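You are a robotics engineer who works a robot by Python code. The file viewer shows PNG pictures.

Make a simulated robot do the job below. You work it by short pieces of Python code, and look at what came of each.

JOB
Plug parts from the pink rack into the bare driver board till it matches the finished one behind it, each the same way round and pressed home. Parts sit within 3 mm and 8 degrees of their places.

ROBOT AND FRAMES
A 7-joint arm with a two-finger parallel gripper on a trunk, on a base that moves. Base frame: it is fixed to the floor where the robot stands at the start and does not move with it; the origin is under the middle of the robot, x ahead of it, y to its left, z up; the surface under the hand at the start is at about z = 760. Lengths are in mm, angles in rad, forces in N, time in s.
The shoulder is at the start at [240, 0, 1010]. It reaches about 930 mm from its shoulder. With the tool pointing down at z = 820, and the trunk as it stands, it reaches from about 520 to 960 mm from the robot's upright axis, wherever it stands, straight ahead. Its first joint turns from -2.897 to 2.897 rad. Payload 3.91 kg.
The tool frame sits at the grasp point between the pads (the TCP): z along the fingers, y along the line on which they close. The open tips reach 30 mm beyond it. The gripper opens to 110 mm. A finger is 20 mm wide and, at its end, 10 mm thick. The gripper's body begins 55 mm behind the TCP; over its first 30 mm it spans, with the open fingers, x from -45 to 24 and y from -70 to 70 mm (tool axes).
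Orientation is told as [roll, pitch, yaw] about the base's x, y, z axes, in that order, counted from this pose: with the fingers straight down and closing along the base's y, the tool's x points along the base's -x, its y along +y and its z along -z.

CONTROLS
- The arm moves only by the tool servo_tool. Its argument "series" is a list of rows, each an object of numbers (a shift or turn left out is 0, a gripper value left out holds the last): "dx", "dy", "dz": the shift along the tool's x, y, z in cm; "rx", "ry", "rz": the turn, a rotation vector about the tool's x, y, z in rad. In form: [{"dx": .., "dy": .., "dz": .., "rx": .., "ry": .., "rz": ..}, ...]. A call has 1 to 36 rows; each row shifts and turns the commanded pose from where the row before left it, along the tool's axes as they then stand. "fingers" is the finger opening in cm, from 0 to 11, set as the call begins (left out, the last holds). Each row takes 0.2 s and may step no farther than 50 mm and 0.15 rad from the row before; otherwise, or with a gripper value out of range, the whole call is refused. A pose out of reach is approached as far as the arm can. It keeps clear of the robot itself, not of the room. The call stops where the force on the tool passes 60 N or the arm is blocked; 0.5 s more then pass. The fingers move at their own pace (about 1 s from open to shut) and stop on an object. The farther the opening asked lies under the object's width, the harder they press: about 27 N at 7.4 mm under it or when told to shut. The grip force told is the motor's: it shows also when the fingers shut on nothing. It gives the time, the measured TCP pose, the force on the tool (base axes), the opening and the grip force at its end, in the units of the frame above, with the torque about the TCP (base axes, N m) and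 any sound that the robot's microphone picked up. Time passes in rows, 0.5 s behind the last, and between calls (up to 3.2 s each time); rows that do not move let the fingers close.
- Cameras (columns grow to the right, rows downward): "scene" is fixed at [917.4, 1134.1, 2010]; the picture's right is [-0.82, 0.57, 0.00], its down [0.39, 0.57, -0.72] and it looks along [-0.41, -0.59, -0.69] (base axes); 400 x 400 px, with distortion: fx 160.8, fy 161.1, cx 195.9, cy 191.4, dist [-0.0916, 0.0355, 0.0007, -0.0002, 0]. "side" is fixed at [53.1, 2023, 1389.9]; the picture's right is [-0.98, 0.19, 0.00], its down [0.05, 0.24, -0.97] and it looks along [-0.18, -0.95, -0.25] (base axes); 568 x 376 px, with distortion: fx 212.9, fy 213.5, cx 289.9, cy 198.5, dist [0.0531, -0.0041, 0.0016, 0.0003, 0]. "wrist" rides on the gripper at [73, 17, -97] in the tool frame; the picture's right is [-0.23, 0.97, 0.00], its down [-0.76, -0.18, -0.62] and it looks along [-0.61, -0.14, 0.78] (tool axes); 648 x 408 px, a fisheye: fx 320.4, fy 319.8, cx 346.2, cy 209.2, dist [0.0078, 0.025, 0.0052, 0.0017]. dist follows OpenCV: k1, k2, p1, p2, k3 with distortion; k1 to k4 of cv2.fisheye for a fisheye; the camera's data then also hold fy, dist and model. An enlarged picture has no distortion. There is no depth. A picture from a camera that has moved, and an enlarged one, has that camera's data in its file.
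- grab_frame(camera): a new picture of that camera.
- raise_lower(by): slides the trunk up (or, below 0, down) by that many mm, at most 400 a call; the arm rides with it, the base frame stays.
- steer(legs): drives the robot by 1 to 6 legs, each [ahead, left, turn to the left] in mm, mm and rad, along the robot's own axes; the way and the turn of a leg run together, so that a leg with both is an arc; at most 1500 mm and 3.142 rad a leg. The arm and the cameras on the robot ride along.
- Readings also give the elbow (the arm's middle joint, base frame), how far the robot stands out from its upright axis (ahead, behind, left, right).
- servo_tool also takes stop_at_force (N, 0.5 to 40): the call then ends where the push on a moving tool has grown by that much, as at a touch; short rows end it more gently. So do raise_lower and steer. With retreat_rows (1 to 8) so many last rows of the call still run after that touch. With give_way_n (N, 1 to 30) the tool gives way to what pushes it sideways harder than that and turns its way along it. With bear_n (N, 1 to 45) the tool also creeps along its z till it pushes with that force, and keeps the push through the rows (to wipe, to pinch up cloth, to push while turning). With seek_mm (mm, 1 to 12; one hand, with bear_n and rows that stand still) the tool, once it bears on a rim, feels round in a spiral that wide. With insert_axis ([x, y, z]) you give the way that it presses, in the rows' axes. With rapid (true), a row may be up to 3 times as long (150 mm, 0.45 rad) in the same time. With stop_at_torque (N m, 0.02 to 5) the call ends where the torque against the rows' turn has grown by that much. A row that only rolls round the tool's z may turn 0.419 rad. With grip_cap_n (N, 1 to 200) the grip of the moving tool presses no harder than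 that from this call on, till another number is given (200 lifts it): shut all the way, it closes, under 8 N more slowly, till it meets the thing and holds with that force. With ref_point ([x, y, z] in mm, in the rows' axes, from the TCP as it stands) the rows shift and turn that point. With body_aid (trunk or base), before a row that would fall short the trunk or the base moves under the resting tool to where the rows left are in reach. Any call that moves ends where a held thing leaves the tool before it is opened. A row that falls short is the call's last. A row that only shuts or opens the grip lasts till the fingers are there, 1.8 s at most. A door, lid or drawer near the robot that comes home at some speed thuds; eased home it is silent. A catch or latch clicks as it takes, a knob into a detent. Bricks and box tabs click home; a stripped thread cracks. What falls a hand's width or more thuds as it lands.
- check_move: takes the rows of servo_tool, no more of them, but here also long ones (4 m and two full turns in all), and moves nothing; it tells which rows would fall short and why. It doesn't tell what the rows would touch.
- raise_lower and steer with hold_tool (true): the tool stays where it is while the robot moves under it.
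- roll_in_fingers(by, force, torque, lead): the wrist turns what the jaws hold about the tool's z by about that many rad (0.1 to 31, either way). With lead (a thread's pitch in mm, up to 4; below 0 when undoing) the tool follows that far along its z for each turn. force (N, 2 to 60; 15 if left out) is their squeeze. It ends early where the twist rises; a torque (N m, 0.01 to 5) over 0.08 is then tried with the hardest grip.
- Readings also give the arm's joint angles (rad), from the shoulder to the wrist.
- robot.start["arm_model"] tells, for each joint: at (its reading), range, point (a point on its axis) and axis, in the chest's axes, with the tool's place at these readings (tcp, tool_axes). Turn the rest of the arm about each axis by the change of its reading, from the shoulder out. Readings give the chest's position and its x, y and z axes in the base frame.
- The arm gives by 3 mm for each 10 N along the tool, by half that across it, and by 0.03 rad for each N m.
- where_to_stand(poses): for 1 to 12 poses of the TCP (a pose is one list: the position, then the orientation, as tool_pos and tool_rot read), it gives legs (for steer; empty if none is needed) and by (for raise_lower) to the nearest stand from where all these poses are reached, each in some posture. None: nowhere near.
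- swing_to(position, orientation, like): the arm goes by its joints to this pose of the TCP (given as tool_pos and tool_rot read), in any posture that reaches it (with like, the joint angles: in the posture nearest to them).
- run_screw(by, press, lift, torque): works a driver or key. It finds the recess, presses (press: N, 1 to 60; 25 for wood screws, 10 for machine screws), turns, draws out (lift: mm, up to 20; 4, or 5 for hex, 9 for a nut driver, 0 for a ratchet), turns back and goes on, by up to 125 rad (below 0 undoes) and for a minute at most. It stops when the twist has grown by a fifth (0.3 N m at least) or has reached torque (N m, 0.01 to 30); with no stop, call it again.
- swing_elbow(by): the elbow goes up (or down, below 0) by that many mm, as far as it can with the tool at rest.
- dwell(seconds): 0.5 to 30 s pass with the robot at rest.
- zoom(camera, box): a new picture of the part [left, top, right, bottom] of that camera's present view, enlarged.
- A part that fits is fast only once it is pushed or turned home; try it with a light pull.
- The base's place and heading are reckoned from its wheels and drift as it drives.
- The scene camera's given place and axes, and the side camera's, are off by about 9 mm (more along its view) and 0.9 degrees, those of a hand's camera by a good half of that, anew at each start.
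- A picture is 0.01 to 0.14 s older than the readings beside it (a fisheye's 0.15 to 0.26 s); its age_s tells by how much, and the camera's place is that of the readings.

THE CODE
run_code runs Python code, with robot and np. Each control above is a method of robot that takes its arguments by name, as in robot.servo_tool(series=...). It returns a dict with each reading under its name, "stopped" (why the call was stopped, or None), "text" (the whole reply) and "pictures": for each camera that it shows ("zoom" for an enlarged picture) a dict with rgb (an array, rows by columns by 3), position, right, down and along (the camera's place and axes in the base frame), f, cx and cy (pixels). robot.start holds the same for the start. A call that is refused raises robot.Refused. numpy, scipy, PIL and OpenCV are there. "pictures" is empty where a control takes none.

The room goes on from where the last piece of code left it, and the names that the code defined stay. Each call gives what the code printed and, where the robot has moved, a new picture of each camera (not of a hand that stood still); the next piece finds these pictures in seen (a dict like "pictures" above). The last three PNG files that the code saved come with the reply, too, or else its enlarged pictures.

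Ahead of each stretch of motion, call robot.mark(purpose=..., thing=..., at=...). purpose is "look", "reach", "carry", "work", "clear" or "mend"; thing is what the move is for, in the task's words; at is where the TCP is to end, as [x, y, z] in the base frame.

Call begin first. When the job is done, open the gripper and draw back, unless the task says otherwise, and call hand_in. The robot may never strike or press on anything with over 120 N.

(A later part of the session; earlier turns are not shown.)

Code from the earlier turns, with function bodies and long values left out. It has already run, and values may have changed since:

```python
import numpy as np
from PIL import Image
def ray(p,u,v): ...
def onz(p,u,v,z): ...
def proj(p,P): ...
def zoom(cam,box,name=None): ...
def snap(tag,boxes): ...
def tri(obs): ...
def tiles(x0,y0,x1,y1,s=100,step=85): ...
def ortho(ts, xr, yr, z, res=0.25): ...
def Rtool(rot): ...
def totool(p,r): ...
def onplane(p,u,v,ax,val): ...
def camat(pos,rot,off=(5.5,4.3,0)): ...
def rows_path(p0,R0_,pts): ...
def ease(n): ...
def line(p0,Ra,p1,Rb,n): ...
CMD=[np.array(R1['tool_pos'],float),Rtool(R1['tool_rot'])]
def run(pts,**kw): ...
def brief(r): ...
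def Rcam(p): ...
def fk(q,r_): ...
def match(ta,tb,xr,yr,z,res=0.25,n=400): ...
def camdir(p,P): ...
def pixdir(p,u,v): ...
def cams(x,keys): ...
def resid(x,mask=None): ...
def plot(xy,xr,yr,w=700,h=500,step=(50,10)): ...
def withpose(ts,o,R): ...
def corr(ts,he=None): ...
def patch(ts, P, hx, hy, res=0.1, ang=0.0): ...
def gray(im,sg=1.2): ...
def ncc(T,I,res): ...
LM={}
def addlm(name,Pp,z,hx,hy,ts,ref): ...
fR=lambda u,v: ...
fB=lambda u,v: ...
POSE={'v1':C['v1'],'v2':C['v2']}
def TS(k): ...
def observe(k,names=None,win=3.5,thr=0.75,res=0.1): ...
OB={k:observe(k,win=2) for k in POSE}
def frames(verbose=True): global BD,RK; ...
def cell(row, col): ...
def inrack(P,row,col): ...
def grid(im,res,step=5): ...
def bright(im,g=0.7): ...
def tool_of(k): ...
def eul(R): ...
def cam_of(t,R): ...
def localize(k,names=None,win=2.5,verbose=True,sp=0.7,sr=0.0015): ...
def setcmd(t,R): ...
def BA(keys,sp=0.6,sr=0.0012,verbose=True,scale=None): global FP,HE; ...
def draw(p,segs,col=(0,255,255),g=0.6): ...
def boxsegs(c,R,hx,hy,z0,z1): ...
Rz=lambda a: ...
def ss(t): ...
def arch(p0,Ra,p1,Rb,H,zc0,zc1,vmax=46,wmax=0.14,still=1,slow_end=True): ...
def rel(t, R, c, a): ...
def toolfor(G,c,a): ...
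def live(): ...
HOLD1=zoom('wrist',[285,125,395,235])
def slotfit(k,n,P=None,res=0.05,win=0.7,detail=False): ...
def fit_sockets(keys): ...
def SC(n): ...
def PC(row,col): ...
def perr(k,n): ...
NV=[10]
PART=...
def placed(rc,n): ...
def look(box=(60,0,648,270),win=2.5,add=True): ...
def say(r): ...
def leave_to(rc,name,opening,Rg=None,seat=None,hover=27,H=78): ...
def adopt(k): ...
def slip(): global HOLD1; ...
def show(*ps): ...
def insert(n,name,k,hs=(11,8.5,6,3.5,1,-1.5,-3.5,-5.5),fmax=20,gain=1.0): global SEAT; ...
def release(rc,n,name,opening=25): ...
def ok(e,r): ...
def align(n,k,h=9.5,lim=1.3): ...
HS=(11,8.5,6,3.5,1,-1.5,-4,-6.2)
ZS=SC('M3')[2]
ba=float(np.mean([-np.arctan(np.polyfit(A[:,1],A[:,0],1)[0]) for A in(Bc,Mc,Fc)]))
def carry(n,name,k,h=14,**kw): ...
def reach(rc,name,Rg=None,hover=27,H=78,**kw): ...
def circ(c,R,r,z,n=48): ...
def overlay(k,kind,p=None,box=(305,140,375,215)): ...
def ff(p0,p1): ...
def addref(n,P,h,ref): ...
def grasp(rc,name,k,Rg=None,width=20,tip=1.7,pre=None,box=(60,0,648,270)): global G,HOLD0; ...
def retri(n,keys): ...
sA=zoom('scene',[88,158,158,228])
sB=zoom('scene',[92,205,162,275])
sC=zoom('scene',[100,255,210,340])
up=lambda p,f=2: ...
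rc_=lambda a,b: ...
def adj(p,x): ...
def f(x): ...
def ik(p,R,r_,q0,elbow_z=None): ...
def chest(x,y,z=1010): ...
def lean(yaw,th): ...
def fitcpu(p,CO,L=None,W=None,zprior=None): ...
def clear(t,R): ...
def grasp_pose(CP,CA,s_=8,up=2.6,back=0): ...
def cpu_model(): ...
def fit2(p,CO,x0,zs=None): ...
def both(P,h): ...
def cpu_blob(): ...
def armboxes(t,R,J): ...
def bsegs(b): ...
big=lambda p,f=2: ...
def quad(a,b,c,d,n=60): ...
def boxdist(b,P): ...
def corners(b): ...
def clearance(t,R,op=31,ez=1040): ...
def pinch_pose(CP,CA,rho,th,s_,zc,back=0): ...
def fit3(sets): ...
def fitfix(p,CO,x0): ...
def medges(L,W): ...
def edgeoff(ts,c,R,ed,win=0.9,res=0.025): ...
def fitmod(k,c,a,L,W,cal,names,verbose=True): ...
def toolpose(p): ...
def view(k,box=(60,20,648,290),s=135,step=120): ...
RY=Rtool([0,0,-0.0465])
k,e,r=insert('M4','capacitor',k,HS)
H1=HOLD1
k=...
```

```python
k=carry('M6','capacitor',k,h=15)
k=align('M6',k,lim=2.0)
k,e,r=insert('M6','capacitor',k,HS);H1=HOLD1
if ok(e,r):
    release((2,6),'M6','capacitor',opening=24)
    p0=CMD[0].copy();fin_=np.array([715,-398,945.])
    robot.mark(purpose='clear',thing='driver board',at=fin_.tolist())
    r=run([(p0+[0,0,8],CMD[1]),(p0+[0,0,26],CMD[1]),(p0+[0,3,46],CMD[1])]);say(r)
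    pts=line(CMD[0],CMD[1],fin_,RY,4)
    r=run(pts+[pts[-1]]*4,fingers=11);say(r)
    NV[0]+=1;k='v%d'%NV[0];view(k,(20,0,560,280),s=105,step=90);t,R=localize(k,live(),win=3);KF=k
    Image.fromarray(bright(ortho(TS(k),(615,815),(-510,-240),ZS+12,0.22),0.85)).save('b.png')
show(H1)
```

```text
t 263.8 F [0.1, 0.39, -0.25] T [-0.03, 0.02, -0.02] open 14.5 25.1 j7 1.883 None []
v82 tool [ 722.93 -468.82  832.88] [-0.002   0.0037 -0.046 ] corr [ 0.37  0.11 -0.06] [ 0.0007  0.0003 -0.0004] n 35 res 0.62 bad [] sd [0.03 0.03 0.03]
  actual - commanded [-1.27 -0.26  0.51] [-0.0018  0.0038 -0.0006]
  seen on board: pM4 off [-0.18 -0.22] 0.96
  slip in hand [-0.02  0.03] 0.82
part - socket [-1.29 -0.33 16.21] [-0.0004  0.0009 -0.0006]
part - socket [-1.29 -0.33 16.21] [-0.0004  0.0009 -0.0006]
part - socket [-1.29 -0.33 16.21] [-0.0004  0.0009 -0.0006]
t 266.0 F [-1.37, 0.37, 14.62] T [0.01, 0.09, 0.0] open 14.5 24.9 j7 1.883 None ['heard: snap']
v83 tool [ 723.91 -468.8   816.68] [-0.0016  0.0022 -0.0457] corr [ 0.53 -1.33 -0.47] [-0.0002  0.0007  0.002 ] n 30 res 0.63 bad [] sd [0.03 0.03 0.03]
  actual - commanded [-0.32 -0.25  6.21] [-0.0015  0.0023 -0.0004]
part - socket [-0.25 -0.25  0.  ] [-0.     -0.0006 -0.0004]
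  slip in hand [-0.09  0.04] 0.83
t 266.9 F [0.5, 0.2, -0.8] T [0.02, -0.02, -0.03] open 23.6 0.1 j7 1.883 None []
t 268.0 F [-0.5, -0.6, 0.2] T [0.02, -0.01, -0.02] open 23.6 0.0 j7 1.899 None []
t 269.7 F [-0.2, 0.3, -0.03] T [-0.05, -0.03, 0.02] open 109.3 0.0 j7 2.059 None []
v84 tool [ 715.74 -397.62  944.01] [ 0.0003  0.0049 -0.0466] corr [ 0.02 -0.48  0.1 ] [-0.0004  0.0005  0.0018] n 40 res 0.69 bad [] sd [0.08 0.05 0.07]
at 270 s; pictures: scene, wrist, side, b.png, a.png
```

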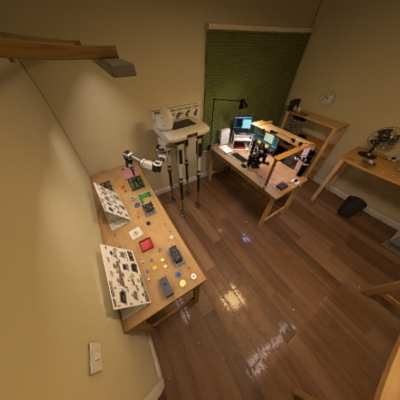

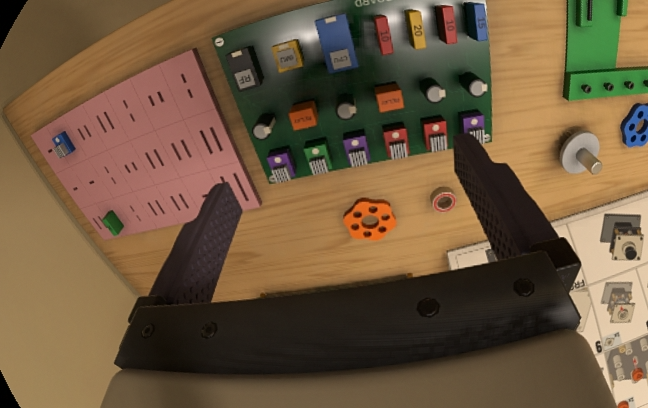

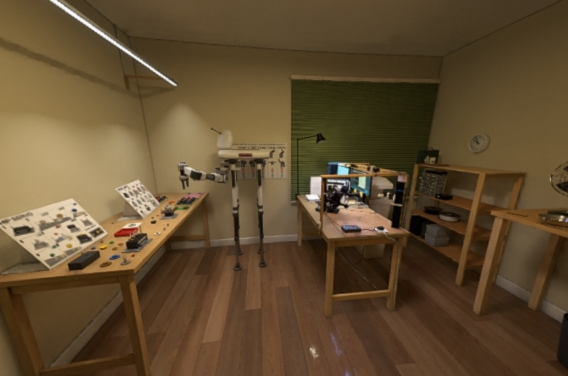

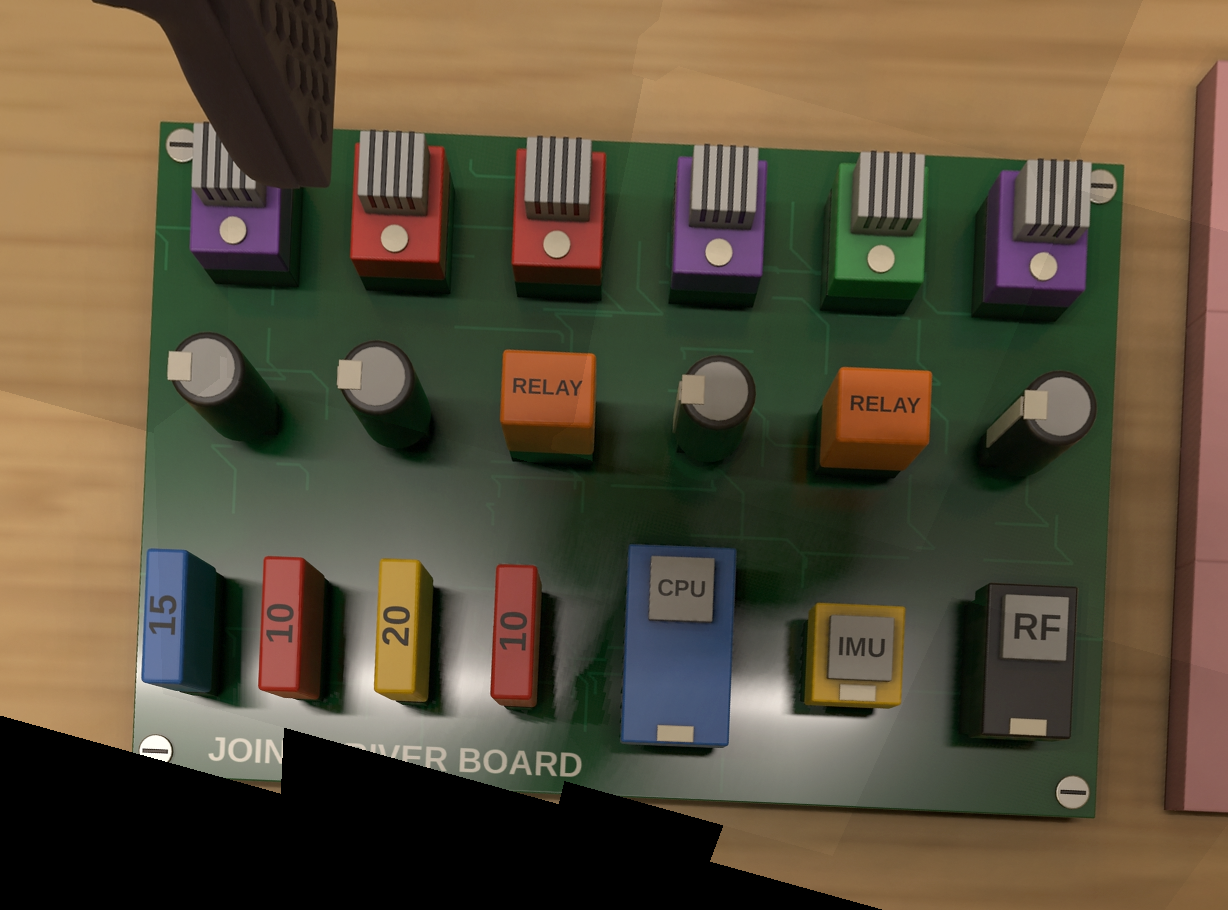

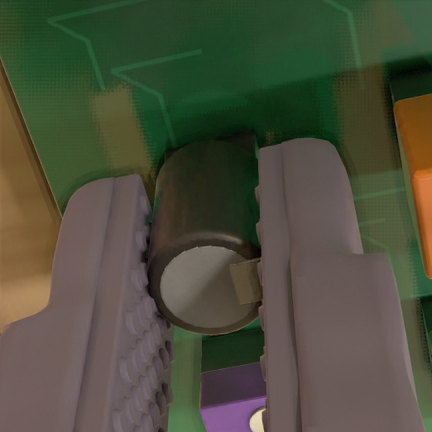

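```python
SRC=dict(B1=(0,3),B2=(1,2),B3=(1,1),B4=(0,2),B5=(2,3),B6=(0,6),M1=(1,5),M2=(0,1),M3=(1,3),M4=(1,6),M5=(2,1),M6=(2,6),F1=(2,2),F2=(1,4),F3=(0,4),F4=(2,0),F6=(2,4),F7=(1,0))
for n,rc in list(SRC.items())+[('F5',None)]:
    if rc:
        L=LM[PART[rc]];P=SC(n)+Rz(ba)@(Rz(RK['a']).T@(L['P']-PC(*rc)));h=L['h']
    else: P=SC(n)+Rz(ba)@[12,0,12.93];h=(4,6)
    T=gray(patch(TS(KF),P,*h,0.1));dl0=np.zeros(3)
    if rc: dl0,sc=ncc(L['T'],gray(patch(TS(KF),P,h[0]+2,h[1]+2,0.1)),0.1)
    o=POSE[KF][0];d=P-o;d/=np.linalg.norm(d);M=np.eye(3)-np.outer(d,d);A=M.copy();b=M@o;cnt=0
    for kk in('v74','v78','v79','v82','v83','v80','v76'):
        if n in('M6',) and kk!='x' or (n=='M4' and kk in('v74','v78','v79','v76')) or (n=='B6' and kk=='v74'): continue
        I=patch(TS(kk),P,h[0]+2.5,h[1]+2.5,0.1);dl,sc=ncc(T,gray(I),0.1)
        if sc>0.88:
            o=POSE[kk][0];d=P+dl-o;d/=np.linalg.norm(d);M=np.eye(3)-np.outer(d,d);A+=M;b+=M@o;cnt+=1
    print(n,'xy off',None if dl0 is None else dl0[:2].round(1),'height off',round(np.linalg.solve(A,b)[2]-P[2],2) if cnt else None,cnt)
sA2=zoom('scene',[88,158,158,228]);sB2=zoom('scene',[92,205,162,275]);sC2=zoom('scene',[100,255,210,340])
Image.fromarray(np.vstack([np.hstack([sA['rgb'],sB['rgb'],sC['rgb']]),np.hstack([sA2['rgb'],sB2['rgb'],sC2['rgb']])])).save('a.png')
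```

```text
B1 xy off [ 0.2 -0.2] height off -0.01 5
B2 xy off [-0.1  0. ] height off -0.05 5
B3 xy off [ 0.2 -0.1] height off 0.06 5
B4 xy off [ 0.2 -0.1] height off 0.1 3
B5 xy off [ 0.1 -0. ] height off 0.2 3
B6 xy off [ 0.2 -0.2] height off 0.35 2
M1 xy off [-0.1 -0.3] height off -0.02 1
M2 xy off [-0.1 -0.2] height off 0.05 5
M3 xy off [ 0.1 -0.1] height off 0.02 3
M4 xy off [-0.2 -0.3] height off 0.06 2
M5 xy off [-0.5  0.1] height off -0.07 2
M6 xy off [-0.4 -0.2] height off None 0
F1 xy off [-0. -0.] height off -0.11 2
F2 xy off [-0.5 -0.1] height off 0.04 3
F3 xy off [ 0.3 -0. ] height off 0.05 4
F4 xy off [0.1 0. ] height off -0.01 4
F6 xy off [-0.2  0.1] height off -0.03 4
F7 xy off [ 0.1 -0.1] height off 0.13 4
F5 xy off [0. 0.] height off 0.02 4
at 270 s; pictures: a.png
```

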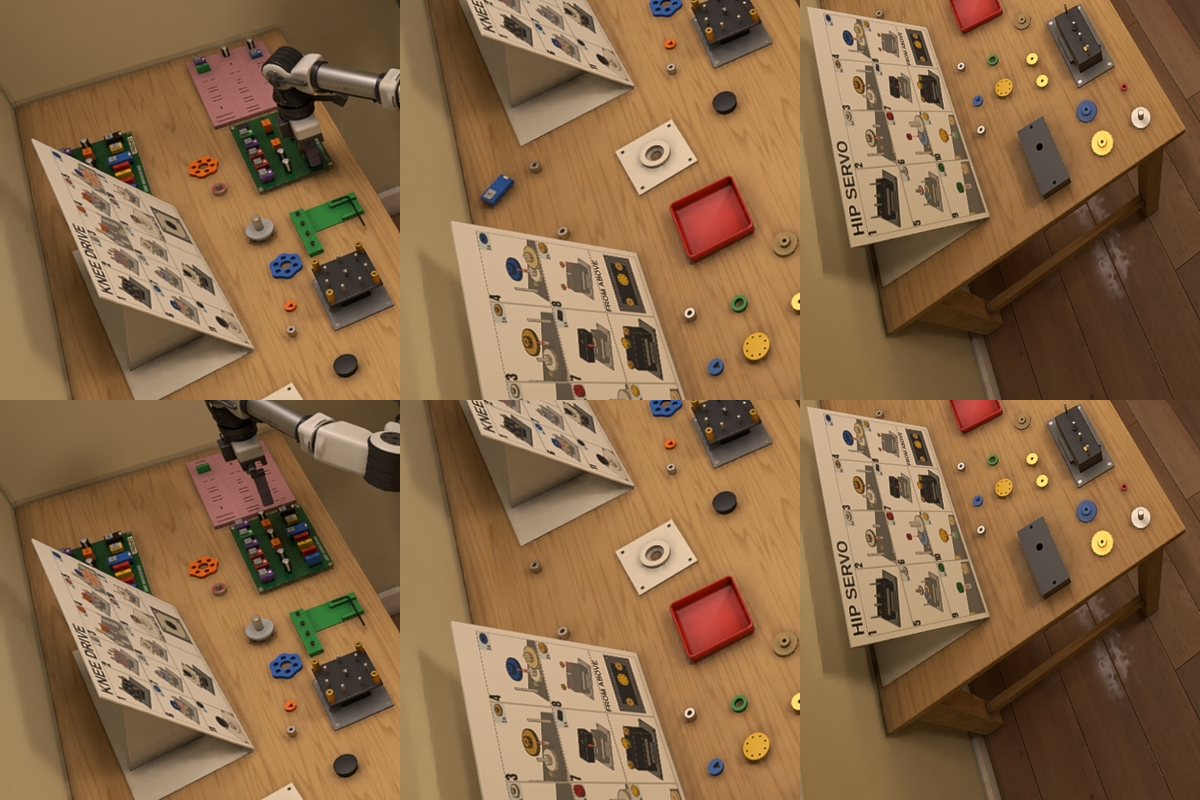

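Request:
hand_in()

```text
Handed in.
```

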